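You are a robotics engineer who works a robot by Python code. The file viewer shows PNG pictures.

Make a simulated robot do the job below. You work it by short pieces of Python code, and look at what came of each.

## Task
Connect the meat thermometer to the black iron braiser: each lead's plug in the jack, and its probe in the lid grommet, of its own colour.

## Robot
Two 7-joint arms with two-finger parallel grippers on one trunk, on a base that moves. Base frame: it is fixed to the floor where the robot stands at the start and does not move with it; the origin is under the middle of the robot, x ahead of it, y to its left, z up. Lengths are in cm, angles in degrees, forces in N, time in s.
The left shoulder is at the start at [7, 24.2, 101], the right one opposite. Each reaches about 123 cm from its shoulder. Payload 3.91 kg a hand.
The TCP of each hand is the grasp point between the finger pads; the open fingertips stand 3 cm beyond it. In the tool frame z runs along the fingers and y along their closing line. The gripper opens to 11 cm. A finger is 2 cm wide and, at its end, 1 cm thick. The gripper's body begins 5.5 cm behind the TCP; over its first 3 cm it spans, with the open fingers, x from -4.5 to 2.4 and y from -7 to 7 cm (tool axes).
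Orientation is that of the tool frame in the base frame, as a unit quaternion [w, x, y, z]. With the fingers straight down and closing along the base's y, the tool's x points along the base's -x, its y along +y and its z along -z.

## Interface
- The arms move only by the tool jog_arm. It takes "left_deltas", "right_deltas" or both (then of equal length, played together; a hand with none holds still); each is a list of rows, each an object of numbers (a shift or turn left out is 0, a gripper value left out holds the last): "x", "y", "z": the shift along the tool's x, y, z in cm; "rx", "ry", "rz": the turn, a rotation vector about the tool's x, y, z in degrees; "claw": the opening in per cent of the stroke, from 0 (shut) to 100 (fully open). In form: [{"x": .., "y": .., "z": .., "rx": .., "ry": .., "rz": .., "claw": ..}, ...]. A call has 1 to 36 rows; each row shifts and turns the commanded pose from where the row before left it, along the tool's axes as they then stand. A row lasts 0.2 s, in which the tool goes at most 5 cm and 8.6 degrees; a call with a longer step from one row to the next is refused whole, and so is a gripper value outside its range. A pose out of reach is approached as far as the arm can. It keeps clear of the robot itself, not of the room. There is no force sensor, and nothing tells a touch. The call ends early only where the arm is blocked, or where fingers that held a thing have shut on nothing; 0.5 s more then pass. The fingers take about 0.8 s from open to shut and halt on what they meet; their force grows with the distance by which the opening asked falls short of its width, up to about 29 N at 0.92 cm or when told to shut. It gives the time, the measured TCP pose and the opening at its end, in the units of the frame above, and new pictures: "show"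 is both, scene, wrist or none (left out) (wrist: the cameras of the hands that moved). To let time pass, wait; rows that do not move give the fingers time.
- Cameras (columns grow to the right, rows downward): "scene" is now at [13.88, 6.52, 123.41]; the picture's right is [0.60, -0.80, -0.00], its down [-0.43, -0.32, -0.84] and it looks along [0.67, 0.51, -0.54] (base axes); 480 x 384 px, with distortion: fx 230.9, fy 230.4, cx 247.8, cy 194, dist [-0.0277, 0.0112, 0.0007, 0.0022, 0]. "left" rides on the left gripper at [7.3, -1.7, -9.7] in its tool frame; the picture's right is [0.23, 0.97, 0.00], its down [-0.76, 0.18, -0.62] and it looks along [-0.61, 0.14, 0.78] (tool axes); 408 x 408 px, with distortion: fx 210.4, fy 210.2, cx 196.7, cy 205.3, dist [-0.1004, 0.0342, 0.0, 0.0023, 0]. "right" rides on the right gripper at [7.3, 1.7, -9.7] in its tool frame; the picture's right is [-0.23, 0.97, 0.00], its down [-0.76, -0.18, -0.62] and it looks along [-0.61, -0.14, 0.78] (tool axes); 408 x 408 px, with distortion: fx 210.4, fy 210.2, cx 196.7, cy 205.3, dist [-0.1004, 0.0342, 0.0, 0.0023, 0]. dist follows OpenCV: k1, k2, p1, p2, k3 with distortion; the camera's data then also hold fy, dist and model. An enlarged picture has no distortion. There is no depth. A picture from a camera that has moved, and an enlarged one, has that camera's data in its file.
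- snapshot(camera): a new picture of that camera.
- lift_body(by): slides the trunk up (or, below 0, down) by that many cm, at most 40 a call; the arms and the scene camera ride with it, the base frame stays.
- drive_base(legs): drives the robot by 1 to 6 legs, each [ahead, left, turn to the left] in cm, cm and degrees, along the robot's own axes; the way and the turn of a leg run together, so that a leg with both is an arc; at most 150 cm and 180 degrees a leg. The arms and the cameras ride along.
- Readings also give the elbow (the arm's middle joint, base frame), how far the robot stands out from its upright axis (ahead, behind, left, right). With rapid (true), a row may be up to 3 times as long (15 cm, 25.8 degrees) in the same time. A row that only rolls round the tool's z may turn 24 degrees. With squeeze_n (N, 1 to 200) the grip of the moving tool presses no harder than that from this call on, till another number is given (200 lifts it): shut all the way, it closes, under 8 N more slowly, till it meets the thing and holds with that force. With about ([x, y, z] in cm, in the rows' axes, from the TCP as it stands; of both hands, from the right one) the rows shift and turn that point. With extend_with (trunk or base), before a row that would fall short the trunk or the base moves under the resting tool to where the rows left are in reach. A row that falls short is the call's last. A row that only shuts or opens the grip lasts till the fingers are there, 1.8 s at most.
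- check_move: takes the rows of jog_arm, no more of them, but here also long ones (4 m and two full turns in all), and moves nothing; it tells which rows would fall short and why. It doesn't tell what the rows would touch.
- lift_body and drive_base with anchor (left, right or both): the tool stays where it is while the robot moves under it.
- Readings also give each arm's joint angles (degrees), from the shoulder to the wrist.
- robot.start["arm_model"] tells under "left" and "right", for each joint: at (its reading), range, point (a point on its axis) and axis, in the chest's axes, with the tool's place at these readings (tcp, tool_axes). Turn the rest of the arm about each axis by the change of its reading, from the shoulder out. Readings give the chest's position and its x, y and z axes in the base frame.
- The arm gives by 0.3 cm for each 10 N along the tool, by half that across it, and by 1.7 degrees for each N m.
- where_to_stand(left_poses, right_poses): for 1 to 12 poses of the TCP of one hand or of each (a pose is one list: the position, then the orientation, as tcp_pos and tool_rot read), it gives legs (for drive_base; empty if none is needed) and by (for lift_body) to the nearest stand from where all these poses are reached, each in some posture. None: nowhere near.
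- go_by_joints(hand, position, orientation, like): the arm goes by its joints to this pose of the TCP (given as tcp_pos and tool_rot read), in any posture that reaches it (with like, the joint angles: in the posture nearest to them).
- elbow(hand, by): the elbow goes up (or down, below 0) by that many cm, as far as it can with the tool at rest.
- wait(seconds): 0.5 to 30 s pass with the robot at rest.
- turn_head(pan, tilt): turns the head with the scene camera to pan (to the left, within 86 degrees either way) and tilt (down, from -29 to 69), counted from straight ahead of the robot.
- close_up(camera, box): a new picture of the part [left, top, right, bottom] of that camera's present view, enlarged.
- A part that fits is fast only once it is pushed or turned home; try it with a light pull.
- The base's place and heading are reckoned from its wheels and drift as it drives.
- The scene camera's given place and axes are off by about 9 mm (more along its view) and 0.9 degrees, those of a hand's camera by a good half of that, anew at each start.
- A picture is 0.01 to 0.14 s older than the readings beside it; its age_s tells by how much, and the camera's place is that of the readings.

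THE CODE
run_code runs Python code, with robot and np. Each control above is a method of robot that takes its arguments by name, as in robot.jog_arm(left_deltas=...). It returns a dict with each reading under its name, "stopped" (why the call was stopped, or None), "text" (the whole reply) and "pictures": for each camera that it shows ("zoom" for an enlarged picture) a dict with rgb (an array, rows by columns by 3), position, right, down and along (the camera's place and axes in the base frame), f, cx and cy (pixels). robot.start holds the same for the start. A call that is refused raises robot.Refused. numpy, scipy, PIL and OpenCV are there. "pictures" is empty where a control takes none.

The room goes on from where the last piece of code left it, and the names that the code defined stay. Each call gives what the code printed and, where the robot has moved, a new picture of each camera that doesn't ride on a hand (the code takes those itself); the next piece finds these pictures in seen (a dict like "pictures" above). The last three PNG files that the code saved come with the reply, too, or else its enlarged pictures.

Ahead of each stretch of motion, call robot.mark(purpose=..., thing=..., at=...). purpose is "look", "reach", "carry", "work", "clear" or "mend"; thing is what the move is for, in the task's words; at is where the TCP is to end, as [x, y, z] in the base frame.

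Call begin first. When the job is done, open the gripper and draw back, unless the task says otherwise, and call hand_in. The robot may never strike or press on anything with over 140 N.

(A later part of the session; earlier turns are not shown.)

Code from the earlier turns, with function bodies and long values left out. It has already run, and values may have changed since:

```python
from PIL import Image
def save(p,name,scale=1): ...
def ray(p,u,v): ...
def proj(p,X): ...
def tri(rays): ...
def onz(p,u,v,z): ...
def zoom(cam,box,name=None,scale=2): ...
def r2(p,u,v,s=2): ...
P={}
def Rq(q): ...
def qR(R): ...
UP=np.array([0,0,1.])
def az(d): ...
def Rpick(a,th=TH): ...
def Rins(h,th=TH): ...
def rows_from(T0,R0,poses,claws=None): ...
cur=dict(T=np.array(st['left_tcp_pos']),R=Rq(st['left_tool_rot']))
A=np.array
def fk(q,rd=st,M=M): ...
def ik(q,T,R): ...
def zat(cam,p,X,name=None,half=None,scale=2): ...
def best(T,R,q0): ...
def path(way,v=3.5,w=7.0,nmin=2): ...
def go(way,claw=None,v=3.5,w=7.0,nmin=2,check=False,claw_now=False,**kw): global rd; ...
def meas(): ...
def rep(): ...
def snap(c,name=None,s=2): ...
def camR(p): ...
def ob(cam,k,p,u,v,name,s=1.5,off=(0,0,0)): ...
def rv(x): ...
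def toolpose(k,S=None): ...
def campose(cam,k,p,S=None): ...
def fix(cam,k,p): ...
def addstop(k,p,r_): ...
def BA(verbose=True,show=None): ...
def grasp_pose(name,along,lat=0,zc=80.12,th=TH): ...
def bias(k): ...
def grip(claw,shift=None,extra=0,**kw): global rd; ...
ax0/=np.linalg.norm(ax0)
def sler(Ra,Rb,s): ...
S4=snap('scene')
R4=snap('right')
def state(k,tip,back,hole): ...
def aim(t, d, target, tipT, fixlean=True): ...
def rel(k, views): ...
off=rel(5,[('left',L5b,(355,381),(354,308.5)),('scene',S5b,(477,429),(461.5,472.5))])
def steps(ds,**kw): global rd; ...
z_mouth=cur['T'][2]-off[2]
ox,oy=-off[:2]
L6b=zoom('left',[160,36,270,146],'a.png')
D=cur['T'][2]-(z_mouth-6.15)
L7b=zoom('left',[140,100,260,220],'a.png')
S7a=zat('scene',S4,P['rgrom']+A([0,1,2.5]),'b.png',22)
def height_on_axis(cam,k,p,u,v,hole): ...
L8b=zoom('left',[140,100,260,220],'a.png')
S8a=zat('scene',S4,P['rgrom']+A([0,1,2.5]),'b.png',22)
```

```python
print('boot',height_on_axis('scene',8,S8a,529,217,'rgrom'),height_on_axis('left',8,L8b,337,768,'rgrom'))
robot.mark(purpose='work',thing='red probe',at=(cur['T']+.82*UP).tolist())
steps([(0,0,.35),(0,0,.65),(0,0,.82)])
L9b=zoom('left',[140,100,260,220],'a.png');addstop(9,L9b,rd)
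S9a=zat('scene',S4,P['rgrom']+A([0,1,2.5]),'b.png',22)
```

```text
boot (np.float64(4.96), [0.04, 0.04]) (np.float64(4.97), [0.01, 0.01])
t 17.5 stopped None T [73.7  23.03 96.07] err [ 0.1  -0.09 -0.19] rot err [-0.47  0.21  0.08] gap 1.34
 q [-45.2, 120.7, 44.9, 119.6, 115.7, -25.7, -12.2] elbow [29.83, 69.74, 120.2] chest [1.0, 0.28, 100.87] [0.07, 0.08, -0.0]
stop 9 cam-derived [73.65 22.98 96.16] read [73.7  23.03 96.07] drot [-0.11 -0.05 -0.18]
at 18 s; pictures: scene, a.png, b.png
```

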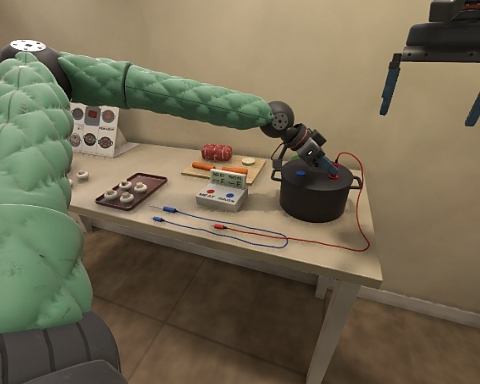

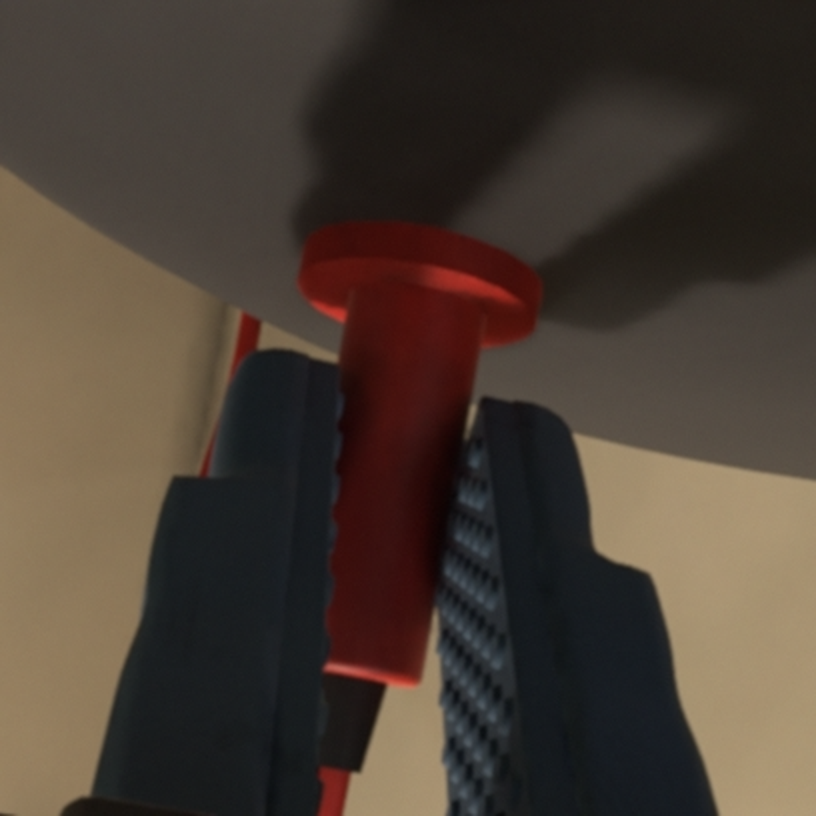

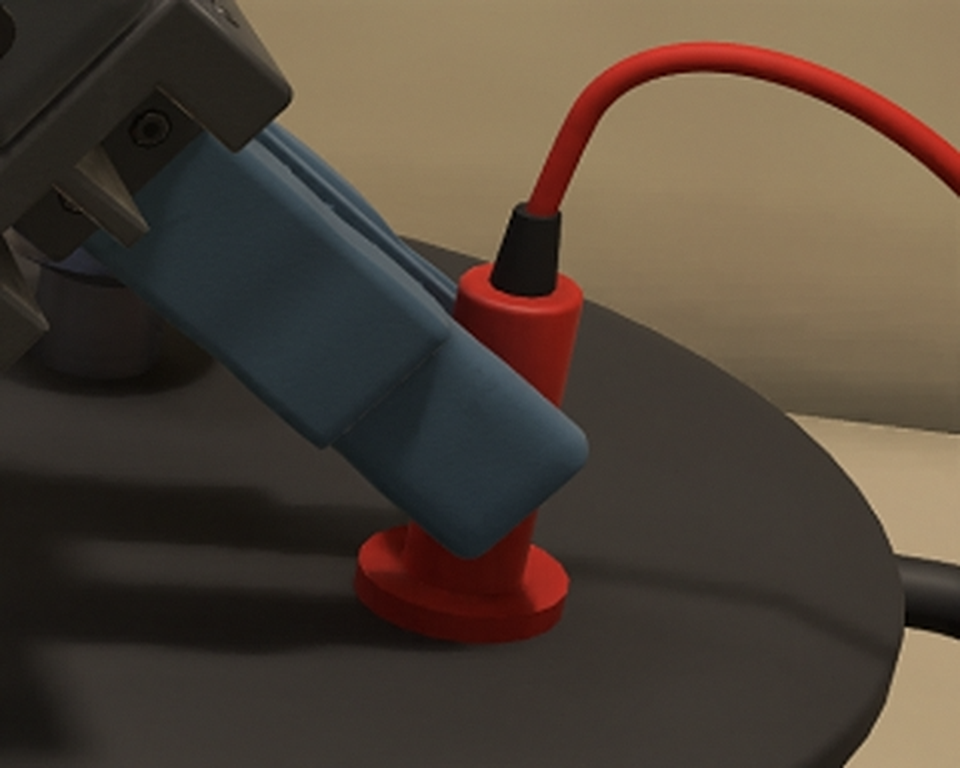

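```python
from PIL import ImageDraw
def overlay(p,cam,k,pts,name):
    im=Image.fromarray(p['rgb']).resize((p['rgb'].shape[1]*2,p['rgb'].shape[0]*2),Image.LANCZOS);dr=ImageDraw.Draw(im);F=fix(cam,k,p)
    for X in pts:
        u,v=proj(F,X)*2+.5;dr.ellipse([u-4,v-4,u+4,v+4],outline=(0,255,0))
    im.save(name)
z=zoom('scene',[146,180,246,250]);overlay(z,'scene',9,[P[n] for n in ('bprobe_tip','bprobe_boot','bplug_tip','bplug_boot','rplug_tip','rplug_boot','rjack','bjack')],'a.png')
Tg,Rg=grasp_pose('bprobe',2.5,0,80.4)
bT=A([-.12,-.17,.27]);Tc=Tg-bT
Rc=cur['R']
way=[(cur['T']-5*Rc[:,2],Rc),(A([62,37,103]),sler(Rc,Rg,.3)),(Tc+A([1.0,-2.5,7]),sler(Rc,Rg,.95)),(Tc+2.5*UP,Rg),(Tc,Rg)]
for T,R in path(way): print(T,'tip',T+R@A([0,0,3]),'cam',T+R@A([10,-2,-11]))
go(way,check=True)
```

```text
[73.07 23.92 97.24] tip [74.4  22.04 95.32] cam [62.91 34.94 96.59]
[71.9  25.56 98.98] tip [73.23 23.68 97.06] cam [61.75 36.59 98.33]
[ 70.14  27.79 100.29] tip [71.39 26.02 98.21] cam [ 60.1   38.92 100.67]
[ 68.02  30.18 101.4 ] tip [69.14 28.6  99.1 ] cam [ 58.2   41.36 103.31]
[ 65.76  32.65 102.28] tip [66.74 31.28 99.8 ] cam [ 56.23  43.72 105.71]
[ 63.56  35.11 102.85] tip [ 64.4   33.97 100.2 ] cam [ 54.4   45.93 107.75]
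[ 61.64  37.47 102.99] tip [ 62.33  36.58 100.21] cam [ 52.91  47.89 109.35]
[ 59.83  39.81 102.66] tip [60.37 39.2  99.77] cam [ 51.64  49.65 110.48]
[ 58.03  42.18 101.91] tip [58.41 41.85 98.95] cam [ 50.42  51.28 111.09]
[ 56.26  44.54 100.79] tip [56.49 44.51 97.8 ] cam [ 49.3   52.76 111.22]
[54.56 46.87 99.37] tip [54.64 47.15 96.38] cam [ 48.28  54.09 110.92]
[52.96 49.15 97.7 ] tip [52.89 49.73 94.75] cam [ 47.41  55.25 110.23]
[51.49 51.36 95.84] tip [51.29 52.23 92.98] cam [ 46.69  56.22 109.19]
[50.18 53.46 93.86] tip [49.85 54.62 91.11] cam [ 46.14  57.01 107.86]
[49.07 55.43 91.81] tip [48.62 56.87 89.21] cam [ 45.8   57.6  106.29]
[48.17 57.27 89.73] tip [47.63 58.95 87.3 ] cam [ 45.61  58.13 104.48]
[47.41 59.17 86.93] tip [46.83 60.95 84.59] cam [ 45.18  59.39 101.76]
[47.3  59.47 84.42] tip [46.7  61.31 82.12] cam [45.21 59.42 99.27]
[47.3  59.47 83.07] tip [46.7  61.31 80.77] cam [45.21 59.42 97.93]
19 every row is in reach
at 18 s; pictures: scene, a.png
```

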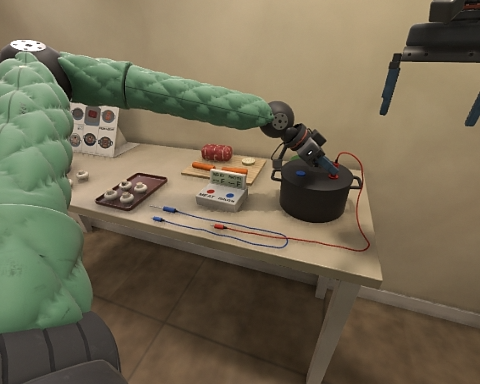

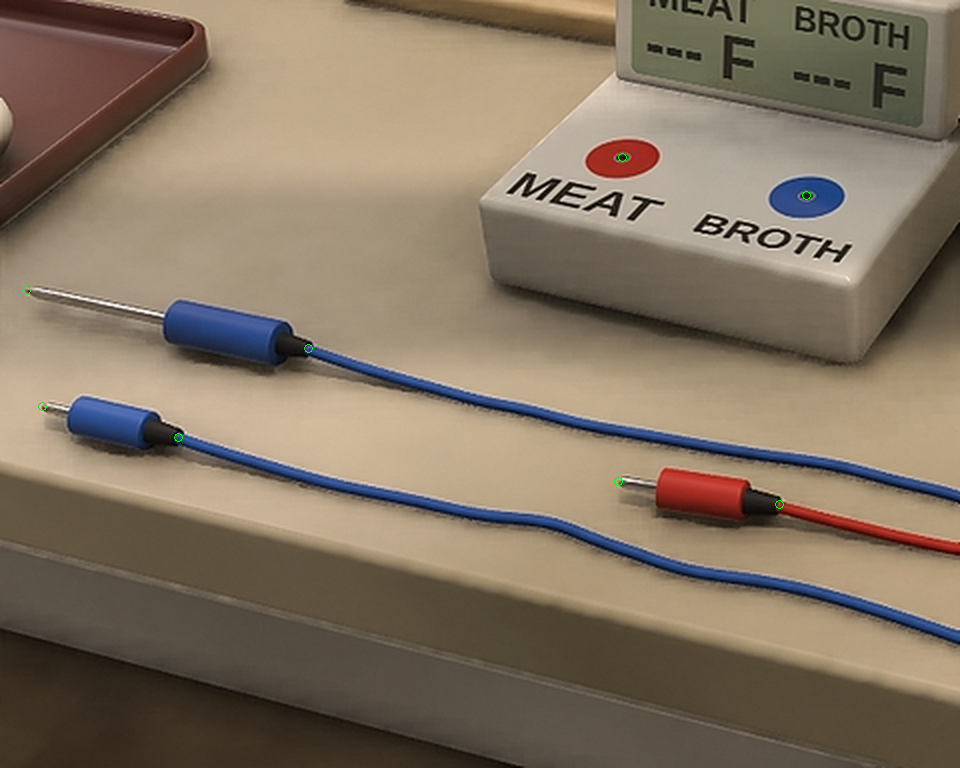

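```python
def release_and_go(way,thing0,thing1,claw=29,nclear=2):
    global rd
    ps=path(way);rows=rows_from(cur['T'],cur['R'],ps)
    robot.mark(purpose='clear',thing=thing0,at=ps[nclear-1][0].tolist())
    rd=robot.jog_arm(left_deltas=[dict(claw=claw)]+rows[:nclear]);cur['T'],cur['R']=ps[nclear-1]
    if rd['stopped']: rep();return
    robot.mark(purpose='reach',thing=thing1,at=ps[-1][0].tolist())
    rd=robot.jog_arm(left_deltas=rows[nclear:]);cur['T'],cur['R']=ps[-1];rep()
release_and_go(way,'red probe','blue probe')
L10=zoom('left',[120,60,280,220],'a.png');addstop(10,L10,rd)
S10=zoom('scene',[146,186,202,234],'b.png')
S10b=zat('scene',S4,P['rgrom']+A([0,1,2.5]),'c.png',22)
```

```text
t 23.3 stopped None T [47.53 59.3  83.  ] err [ 0.23 -0.17 -0.07] rot err [-0.19 -0.21 -0.17] gap 3.22
 q [-11.5, 113.4, -5.0, 131.9, 77.2, -97.4, -26.5] elbow [14.77, 73.73, 121.18] chest [0.84, 0.43, 100.94] [0.07, 0.08, -0.0]
stop 10 cam-derived [47.34 59.26 83.05] read [47.53 59.3  83.  ] drot [0.09 0.17 0.16]
at 23 s; pictures: scene, a.png, b.png, c.png
```

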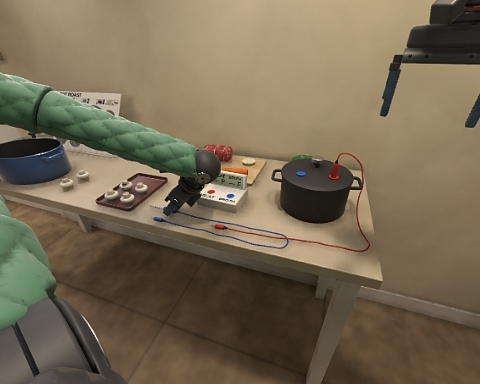

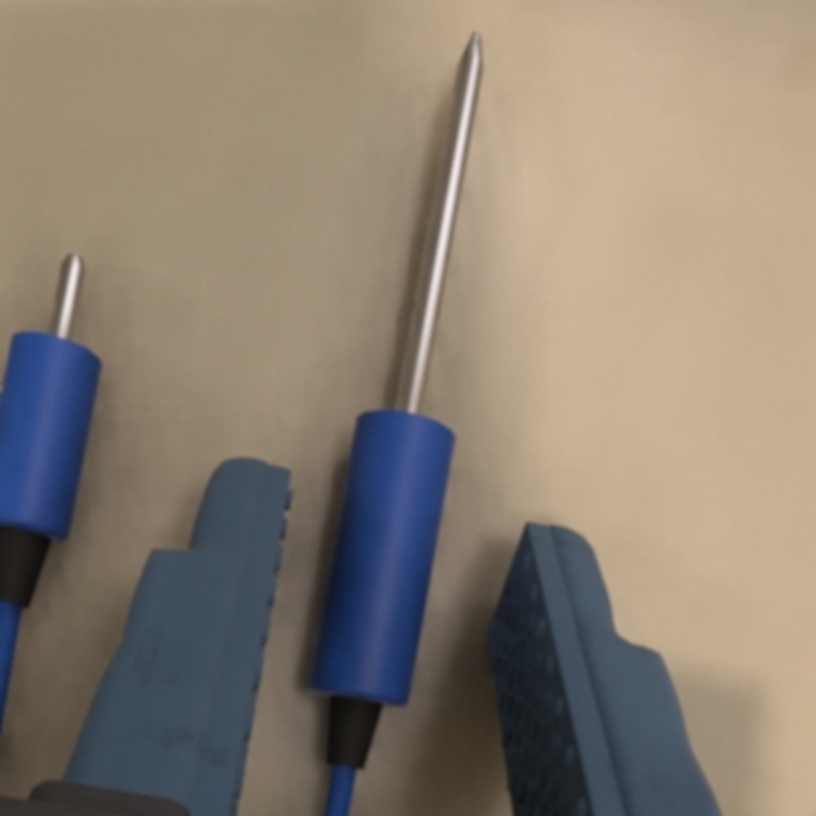

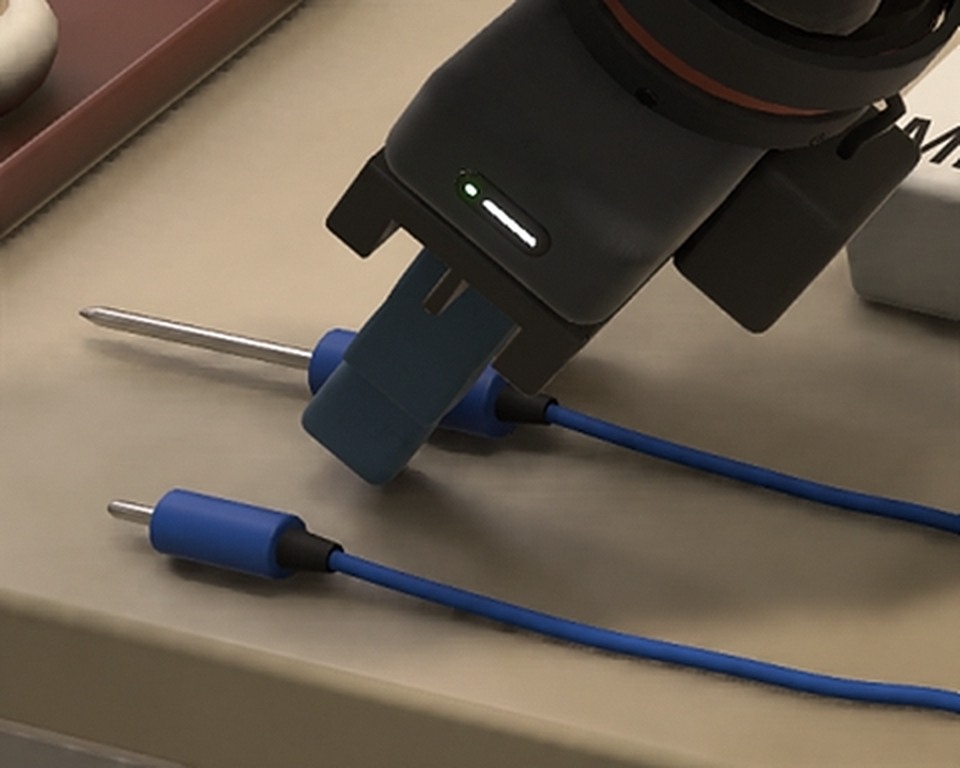

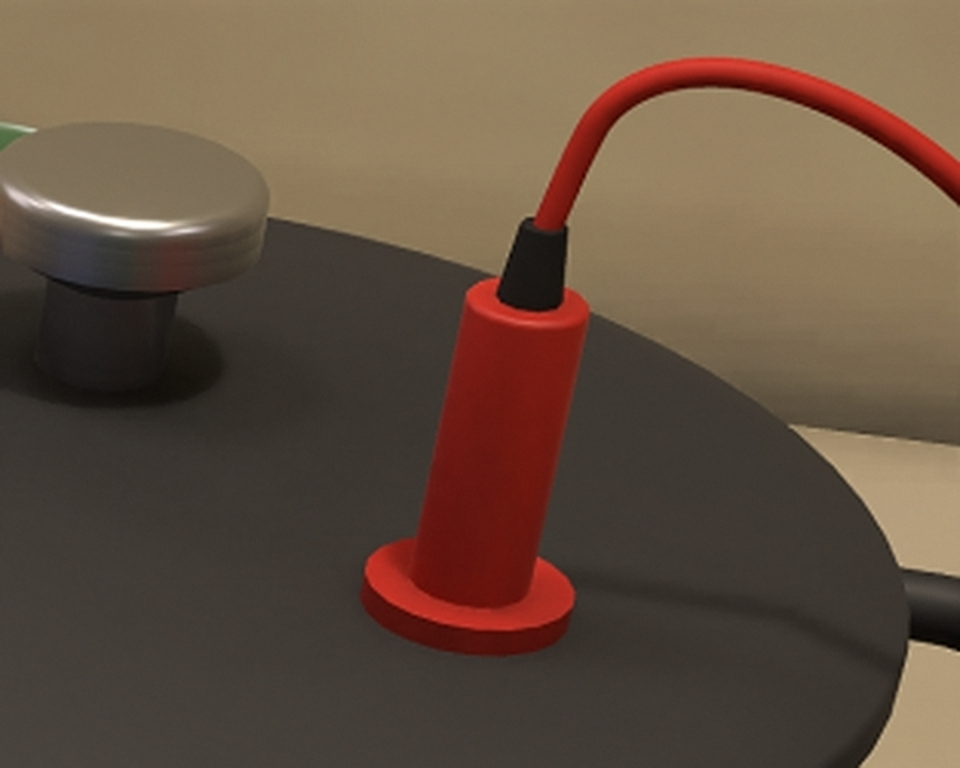

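```python
for n,u,v in (('bprobe_tip',477,31),('bprobe_boot',346,765),('bplug_tip',75,253),('bplug_boot',10,602)): ob('left',10,L10,u,v,n,2)
for n,u,v in (('bprobe_tip',80,314),('bprobe_boot',551,410),('bplug_tip',107,508),('bplug_boot',335,558)): ob('scene',10,S10,u,v,n,2)
grip(0,shift=-0.12*cur['R'][:,1]-0.03*UP)
L11=zoom('left',[120,60,280,220],'a.png');addstop(11,L11,rd)
S11=zoom('scene',[146,186,202,234],'b.png')
BA(show=['bpro','bplu','jack'])
T,R=toolpose(11);print('corner',T+R@A([-1,0,3]));print(R.T@(P['bprobe_tip']-T),R.T@(P['bprobe_boot']-T))
```

```text
t 24.1 stopped None T [47.4  59.3  83.04] err [ 0.21 -0.14 -0.  ] rot err [-0.21 -0.06 -0.12] gap 1.35
 q [-11.3, 113.3, -5.2, 132.0, 77.3, -97.4, -26.6] elbow [14.61, 73.87, 121.13] chest [0.84, 0.42, 100.94] [0.07, 0.08, -0.0]
stop 11 cam-derived [47.27 59.17 83.09] read [47.4  59.3  83.04] drot [0.03 0.02 0.05]
('p', 'bjack') [60.78 47.79 83.46] +- [0.06 0.05 0.07]
('p', 'bplug_boot') [42.4  57.87 80.5 ] +- [0.05 0.06 0.07]
('p', 'bplug_tip') [40.84 62.66 80.48] +- [0.05 0.06 0.08]
('p', 'bprobe_boot') [47.62 58.07 80.63] +- [0.05 0.05 0.07]
('p', 'bprobe_tip') [44.2  68.59 80.61] +- [0.06 0.07 0.08]
('p', 'rjack') [58.97 54.57 83.47] +- [0.06 0.06 0.07]
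cost 75.5 n 178
corner [46.98 60.33 80.12]
[ 6.02 -0.1   8.2 ] [-2.48 -0.09  1.1 ]
at 24 s; pictures: scene, a.png, b.png
```

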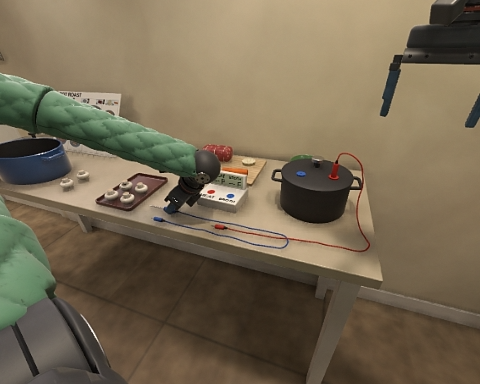

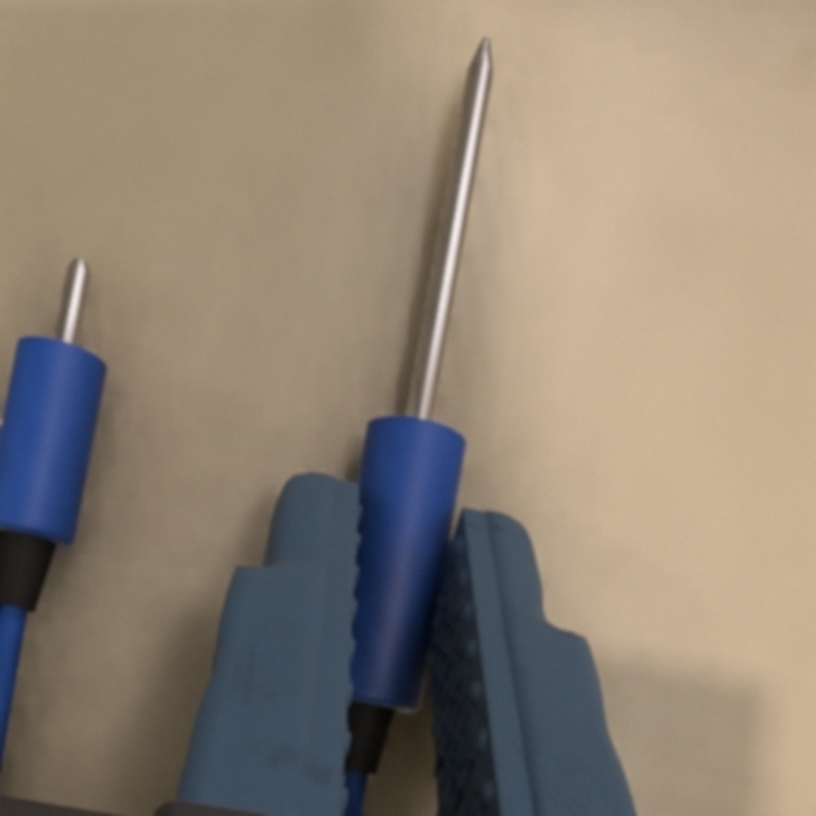

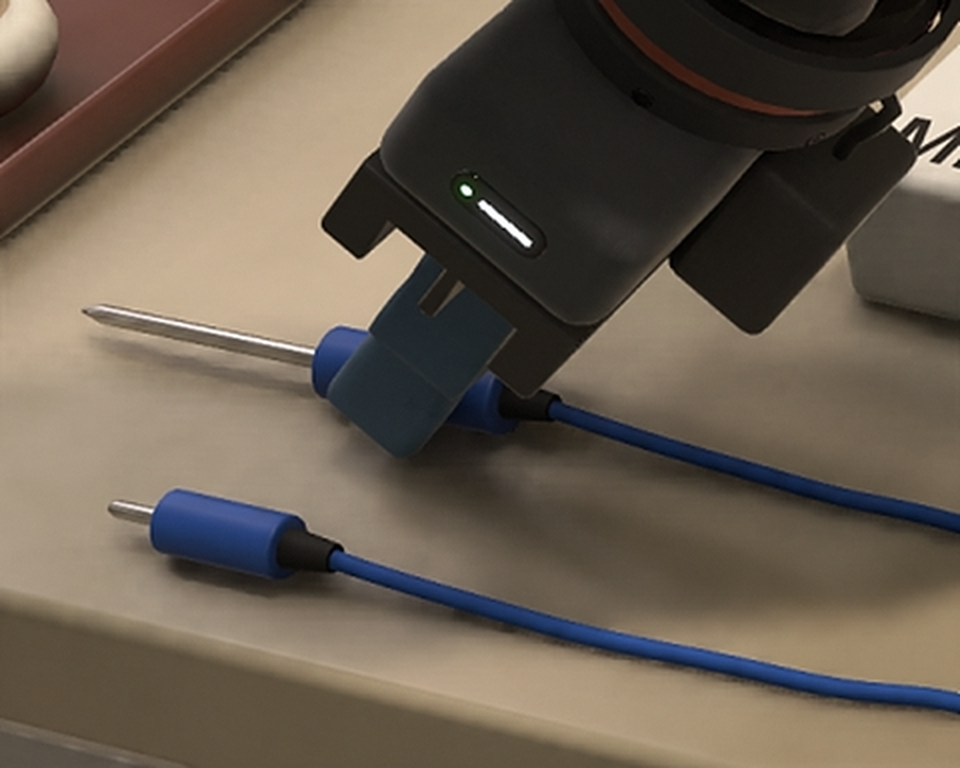

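```python
P['T_bp']=P['T_rp1']+0.14*ax0;P['T_bpb']=P['T_rp1b']+0.14*ax0
Ri=Rins(-75);Th=P['bgrom']+0.95*UP-Ri@P['T_bp']+A([.12,.1,0]);print(Th)
way=[(A([48.5,54,94]),sler(cur['R'],Ri,.12)),(A([60,39,104.5]),sler(cur['R'],Ri,.72)),(Th,Ri)]
tips=A([T+R@P['T_bp'] for T,R in path(way)]);print(tips)
go(way,check=True)
robot.mark(purpose='carry',thing='blue probe',at=Th.tolist())
go(way)
L12a=zoom('left',[120,30,310,220]);addstop(12,L12a,rd)
S12a=zat('scene',S4,P['bgrom']+A([0,0,6]),None,42)
L12b=zoom('left',[186,30,254,98])
S12b=zat('scene',S4,P['bgrom']+A([0,0.7,1]),None,16)
R12b=zat('right',R4,P['bgrom']+A([0,0,1]),None,25)
save(L12a,'a.png',2);save(S12a,'b.png',2)
```

```text
[ 70.91  31.75 103.31]
[[44.21 68.17 81.92]
 [44.43 66.92 84.31]
 [44.88 65.28 87.02]
 [45.44 63.52 89.19]
 [46.17 61.48 90.37]
 [47.25 59.12 91.27]
 [48.62 56.55 92.17]
 [50.25 53.82 93.02]
 [52.1  50.97 93.75]
 [54.13 48.02 94.31]
 [56.31 45.01 94.64]
 [58.58 41.99 94.68]
 [61.03 39.01 94.48]
 [63.97 36.03 94.28]
 [67.29 33.05 94.02]
 [70.1  30.68 93.7 ]
 [71.53 29.49 93.49]]
17 every row is in reach
t 28.5 stopped None T [ 70.92  31.5  103.45] err [ 0.01 -0.25  0.14] rot err [0.04 0.07 0.12] gap 1.35
 q [-36.0, 115.2, 41.1, 111.7, 148.3, -48.7, -55.1] elbow [24.08, 72.04, 119.69] chest [0.92, 0.3, 101.01] [0.07, 0.08, -0.0]
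stop 12 cam-derived [ 70.83  31.53 103.45] read [ 70.92  31.5  103.45] drot [-0.02 -0.03 -0.12]
at 29 s; pictures: scene, a.png, b.png
```

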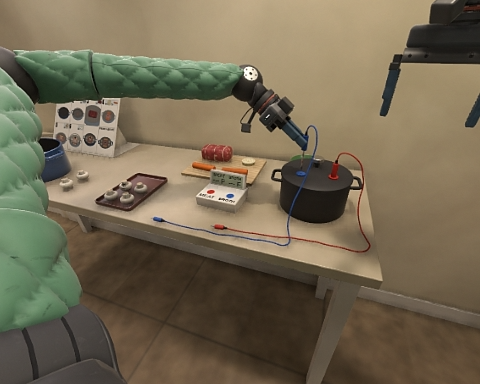

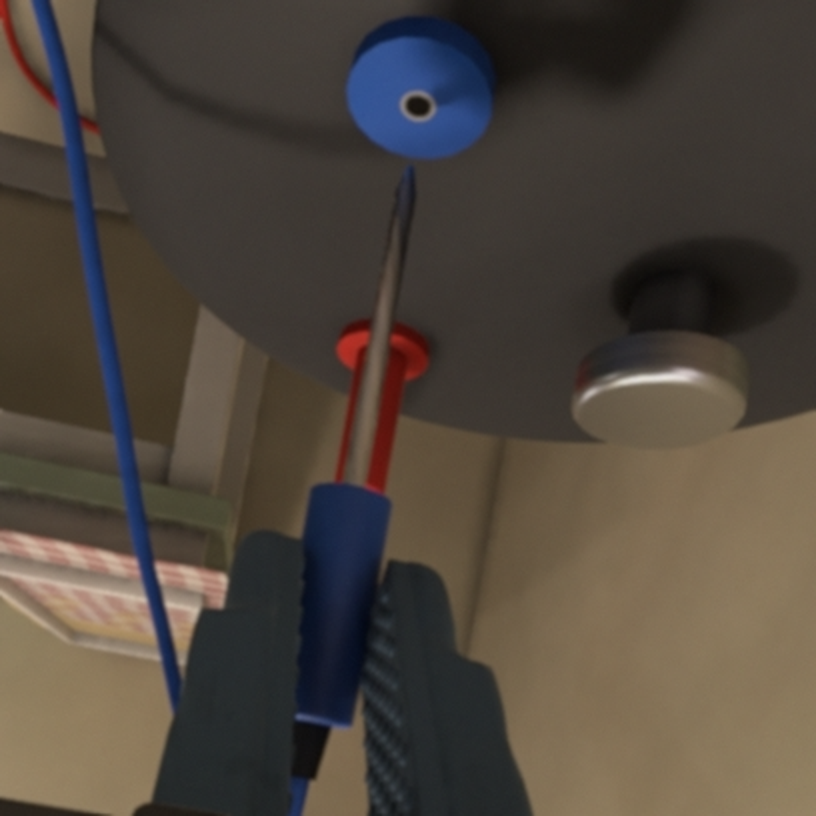

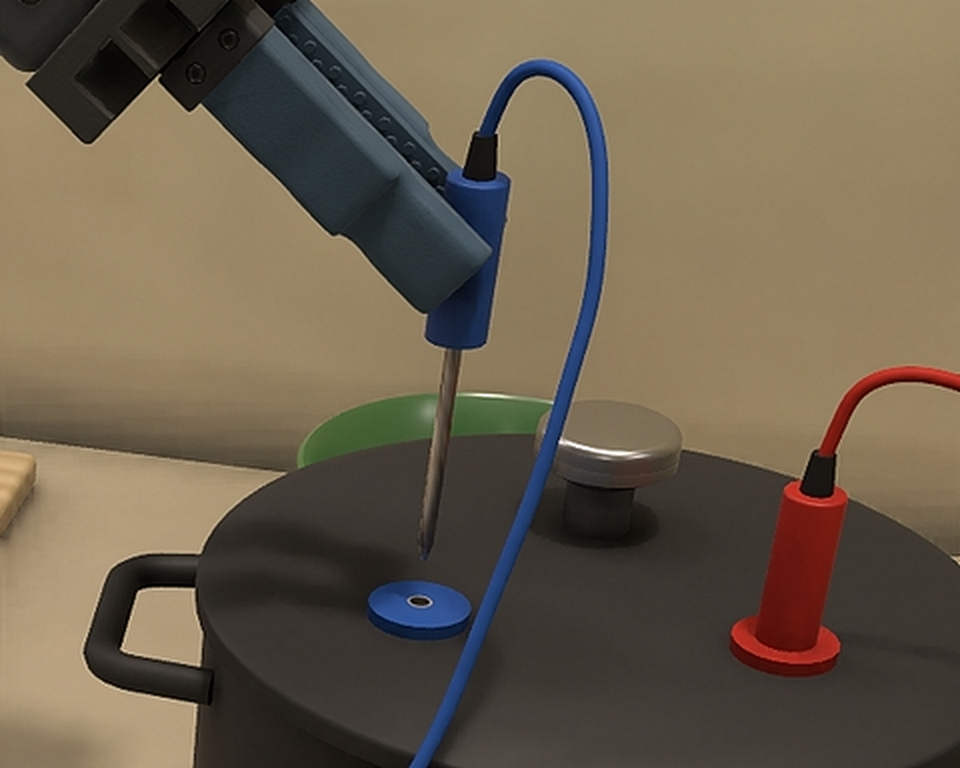

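```python
save(L12b,'a.png',2);save(S12b,'b.png',2);save(R12b,'c.png',2)
```

```text
at 29 s; pictures: a.png, b.png, c.png
```

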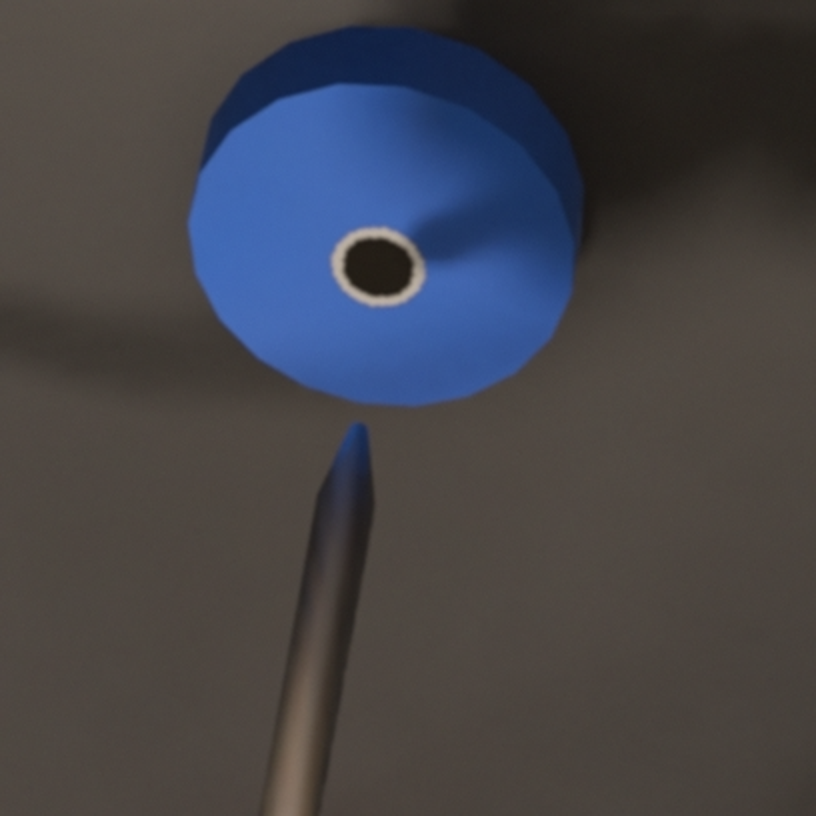

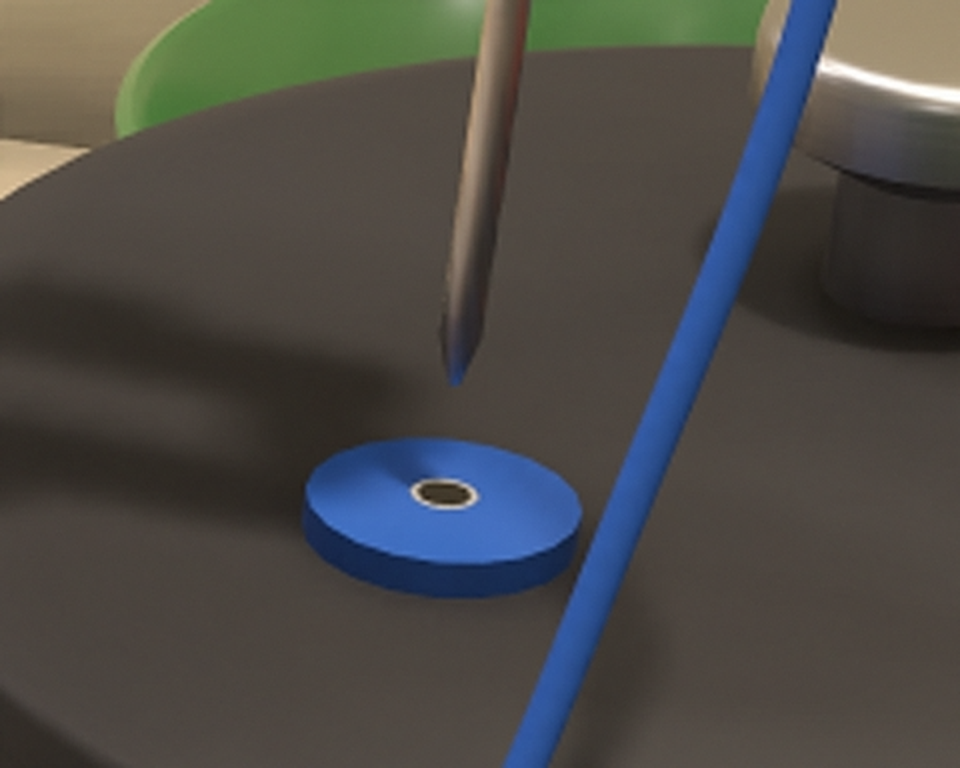

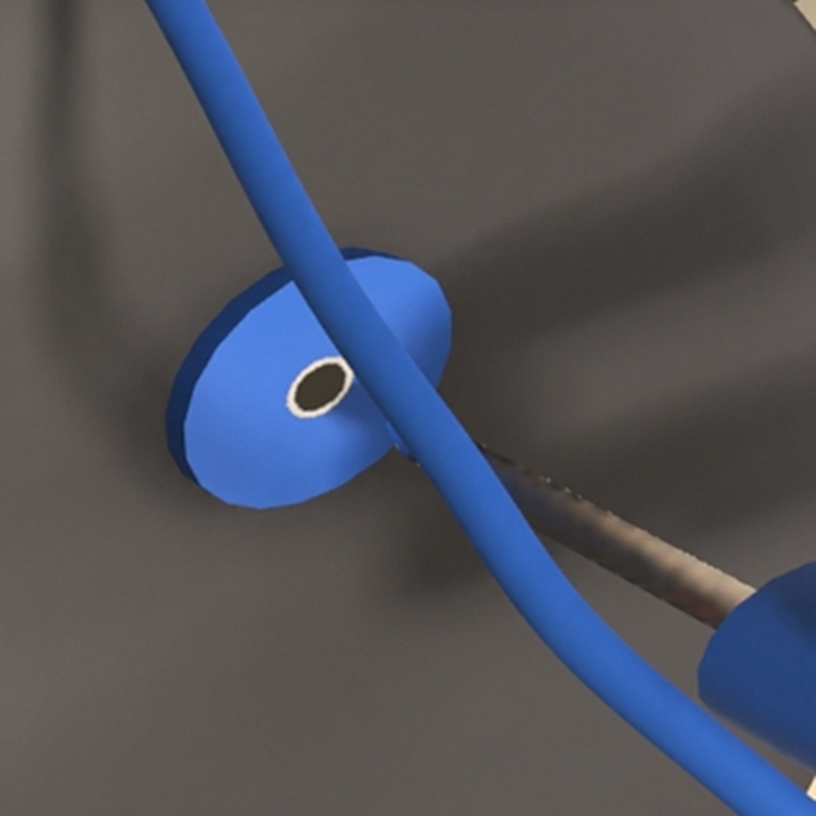

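```python
ob('left',12,L12b,378.5,266.5,'bgrom');ob('left',12,L12b,360,425,'T_bp',2);ob('left',12,L12a,303,776,'T_bpb',2)
ob('scene',12,S12b,444.5,493.5,'bgrom',2);ob('scene',12,S12b,456,385,'T_bp',2.5);ob('scene',12,S12a,485,134,'T_bpb',1.5)
ob('right',12,R12b,321,387,'bgrom')
BA(show=['T_bp','grom'])
t,d=state(12,'T_bp','T_bpb','bgrom')
off=rel(12,[('left',L12b,(360,425),(378.5,266.5)),('scene',S12b,(456,385),(444.5,493.5))])
```

```text
('p', 'T_bp') [ 6.07 -0.01  8.  ] +- [0.04 0.05 0.08]
('p', 'T_bpb') [-2.47  0.03  1.03] +- [0.06 0.06 0.07]
('p', 'bgrom') [71.38 29.36 92.56] +- [0.07 0.06 0.05]
('p', 'rgrom') [74.91 21.06 92.55] +- [0.08 0.07 0.06]
cost 78.3 n 192
tip [71.43 29.4  93.67] tip-hole [0.05 0.05 1.11] len 11.023552587690135 lean deg [-0.44  0.72]
tip-hole [0.05 0.05 1.12] hole [71.38 29.36 92.55] [0.0, 0.0] [0.0, 0.0]
at 29 s; pictures: none, as the robot has not moved
```

```python
def feed(Tm,Rm,hs):
    global rd
    ps=[(Tm+h*UP,Rm) for h in hs]
    rd=robot.jog_arm(left_deltas=rows_from(cur['T'],cur['R'],ps));cur['T'],cur['R']=ps[-1];rep()
Tm,Rm=aim(t,d,P['bgrom'],P['T_bp'])
robot.mark(purpose='work',thing='blue probe',at=(Tm-6*UP).tolist())
feed(Tm,Rm,[.8,.45,.1,-.3,-.7,-1.1])
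L13b=zoom('left',[160,36,270,146],'a.png')
S13a=zat('scene',S4,P['bgrom']+A([0,0,6]),'b.png',42)
```

```text
t 30.1 stopped None T [ 70.86  31.63 101.2 ] err [ 0.08 -0.2   0.14] rot err [-0.51 -0.13  0.07] gap 1.35
 q [-38.0, 113.9, 41.2, 112.6, 148.2, -46.8, -57.0] elbow [24.3, 72.75, 118.54] chest [0.9, 0.27, 101.02] [0.07, 0.08, -0.0]
at 30 s; pictures: scene, a.png, b.png
```

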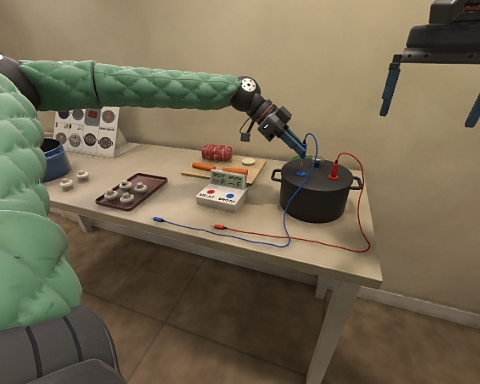

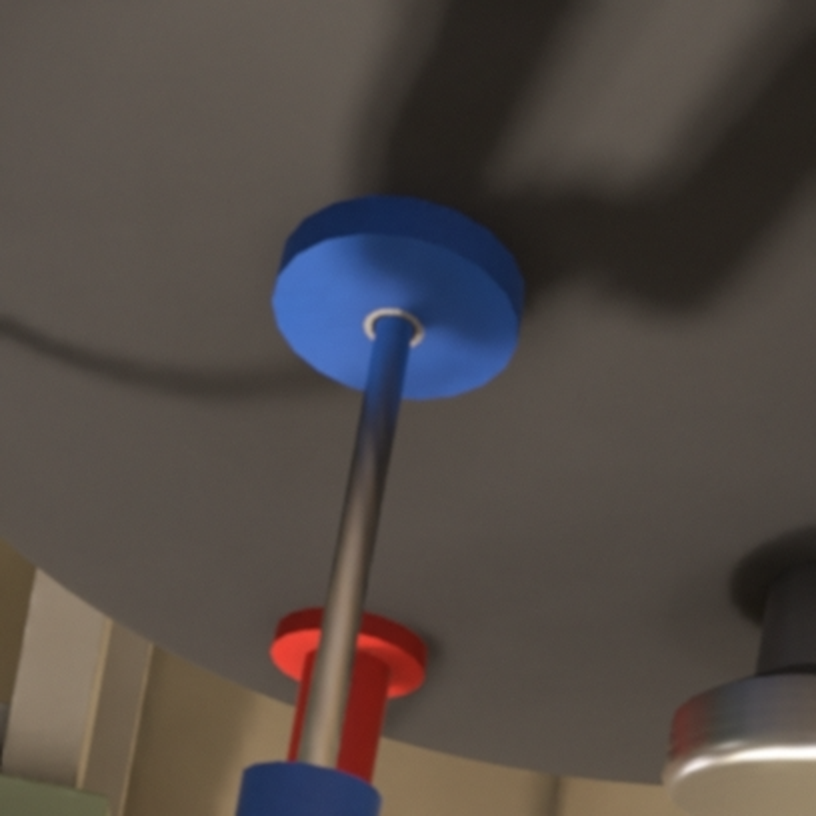

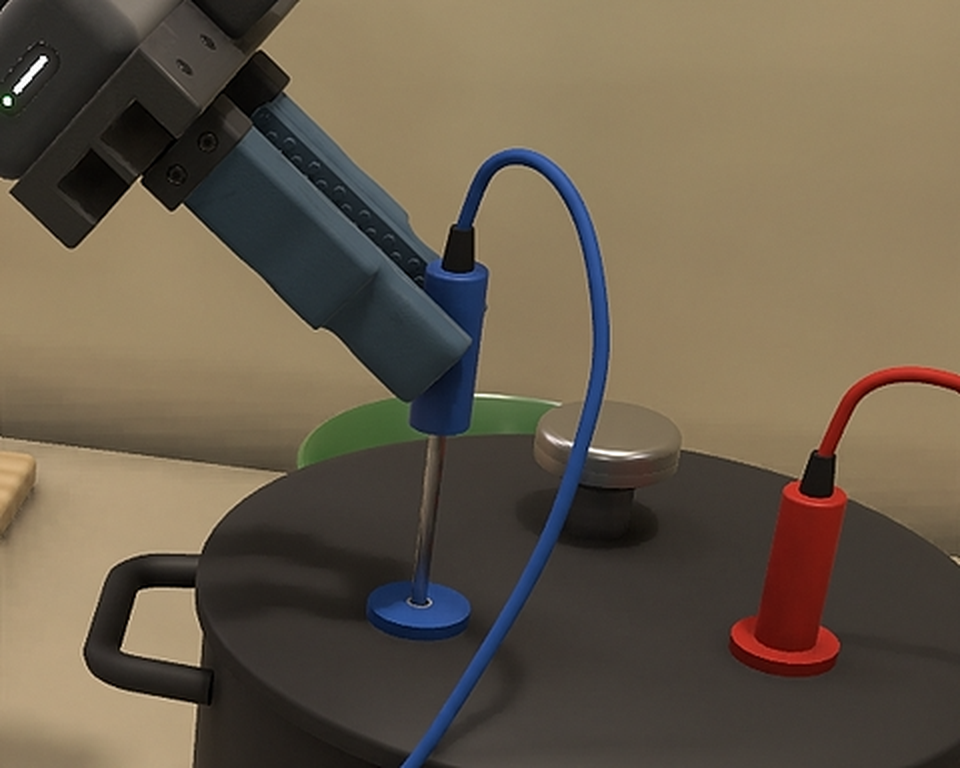

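```python
feed(Tm,Rm,[-1.6,-2.4,-3.3,-4.2,-5.0,-5.6,-6.05,-6.4,-6.65])
L14b=zoom('left',[140,100,260,220],'a.png');addstop(14,L14b,rd)
S14a=zat('scene',S4,P['bgrom']+A([0,0,2.5]),'b.png',22)
```

```text
t 32.0 stopped None T [70.83 31.79 96.21] err [ 0.05 -0.04  0.7 ] rot err [-0.68 -0.19  0.  ] gap 1.35
 q [-42.2, 113.2, 40.6, 113.4, 147.3, -43.4, -60.1] elbow [24.91, 73.1, 116.37] chest [0.72, 0.22, 100.99] [0.07, 0.08, -0.0]
stop 14 cam-derived [70.59 31.6  96.33] read [70.83 31.79 96.21] drot [-0.05 -0.01 -0.1 ]
at 32 s; pictures: scene, a.png, b.png
```

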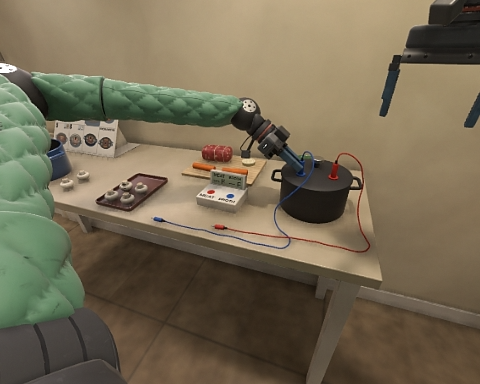

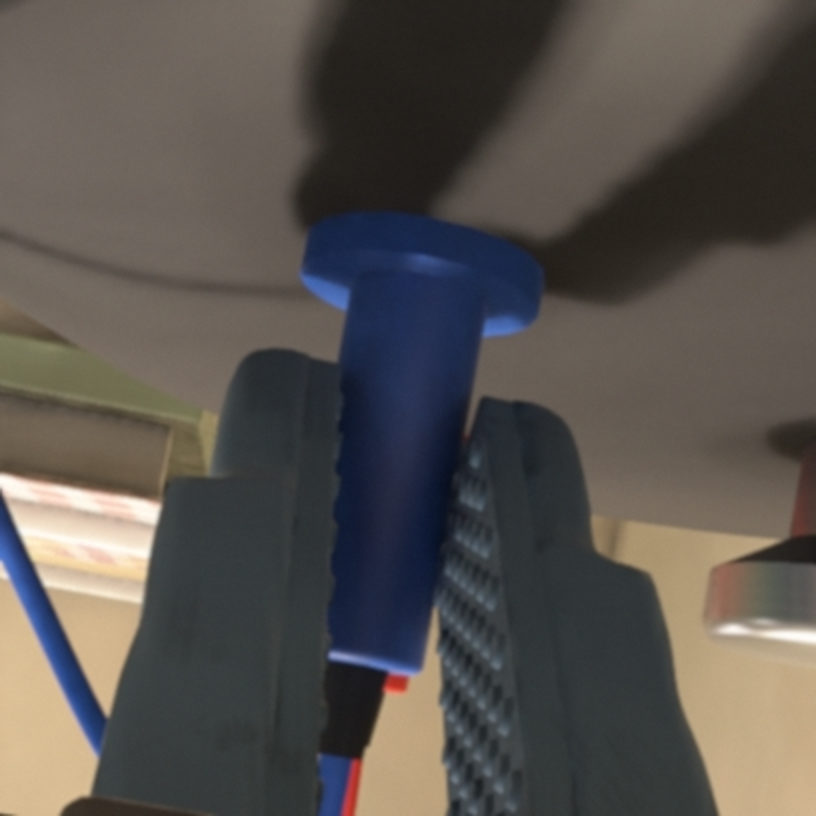

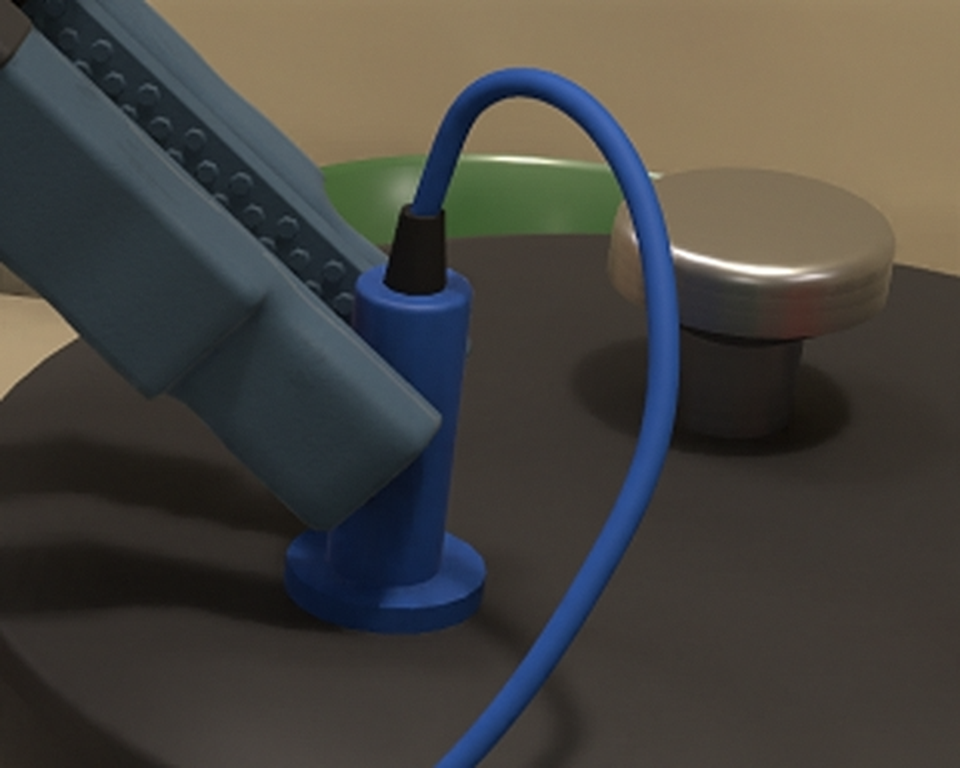

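```python
print('boot',height_on_axis('scene',14,S14a,423,210,'bgrom'),height_on_axis('left',14,L14b,339,755,'bgrom'))
robot.mark(purpose='work',thing='blue probe',at=(Tm-5.85*UP).tolist())
feed(Tm,Rm,[-6.3,-6.0,-5.83])
L15b=zoom('left',[140,100,260,220],'a.png')
S15a=zoom('scene',[146,150,386,290],'b.png')
S15=zoom('scene',[196,210,246,250]);overlay(S15,'scene',15,[P[n] for n in ('rplug_tip','rplug_boot')],'c.png')
```

```text
boot (np.float64(4.97), [0.05, 0.05]) (np.float64(5.02), [0.01, 0.01])
t 32.8 stopped None T [70.86 31.77 96.22] err [ 0.08 -0.06 -0.11] rot err [-0.61  0.08 -0.03] gap 1.35
 q [-41.8, 113.3, 40.5, 113.5, 147.1, -43.6, -59.6] elbow [24.91, 73.08, 116.69] chest [0.84, 0.19, 101.0] [0.07, 0.08, -0.0]
at 33 s; pictures: scene, a.png, b.png, c.png
```

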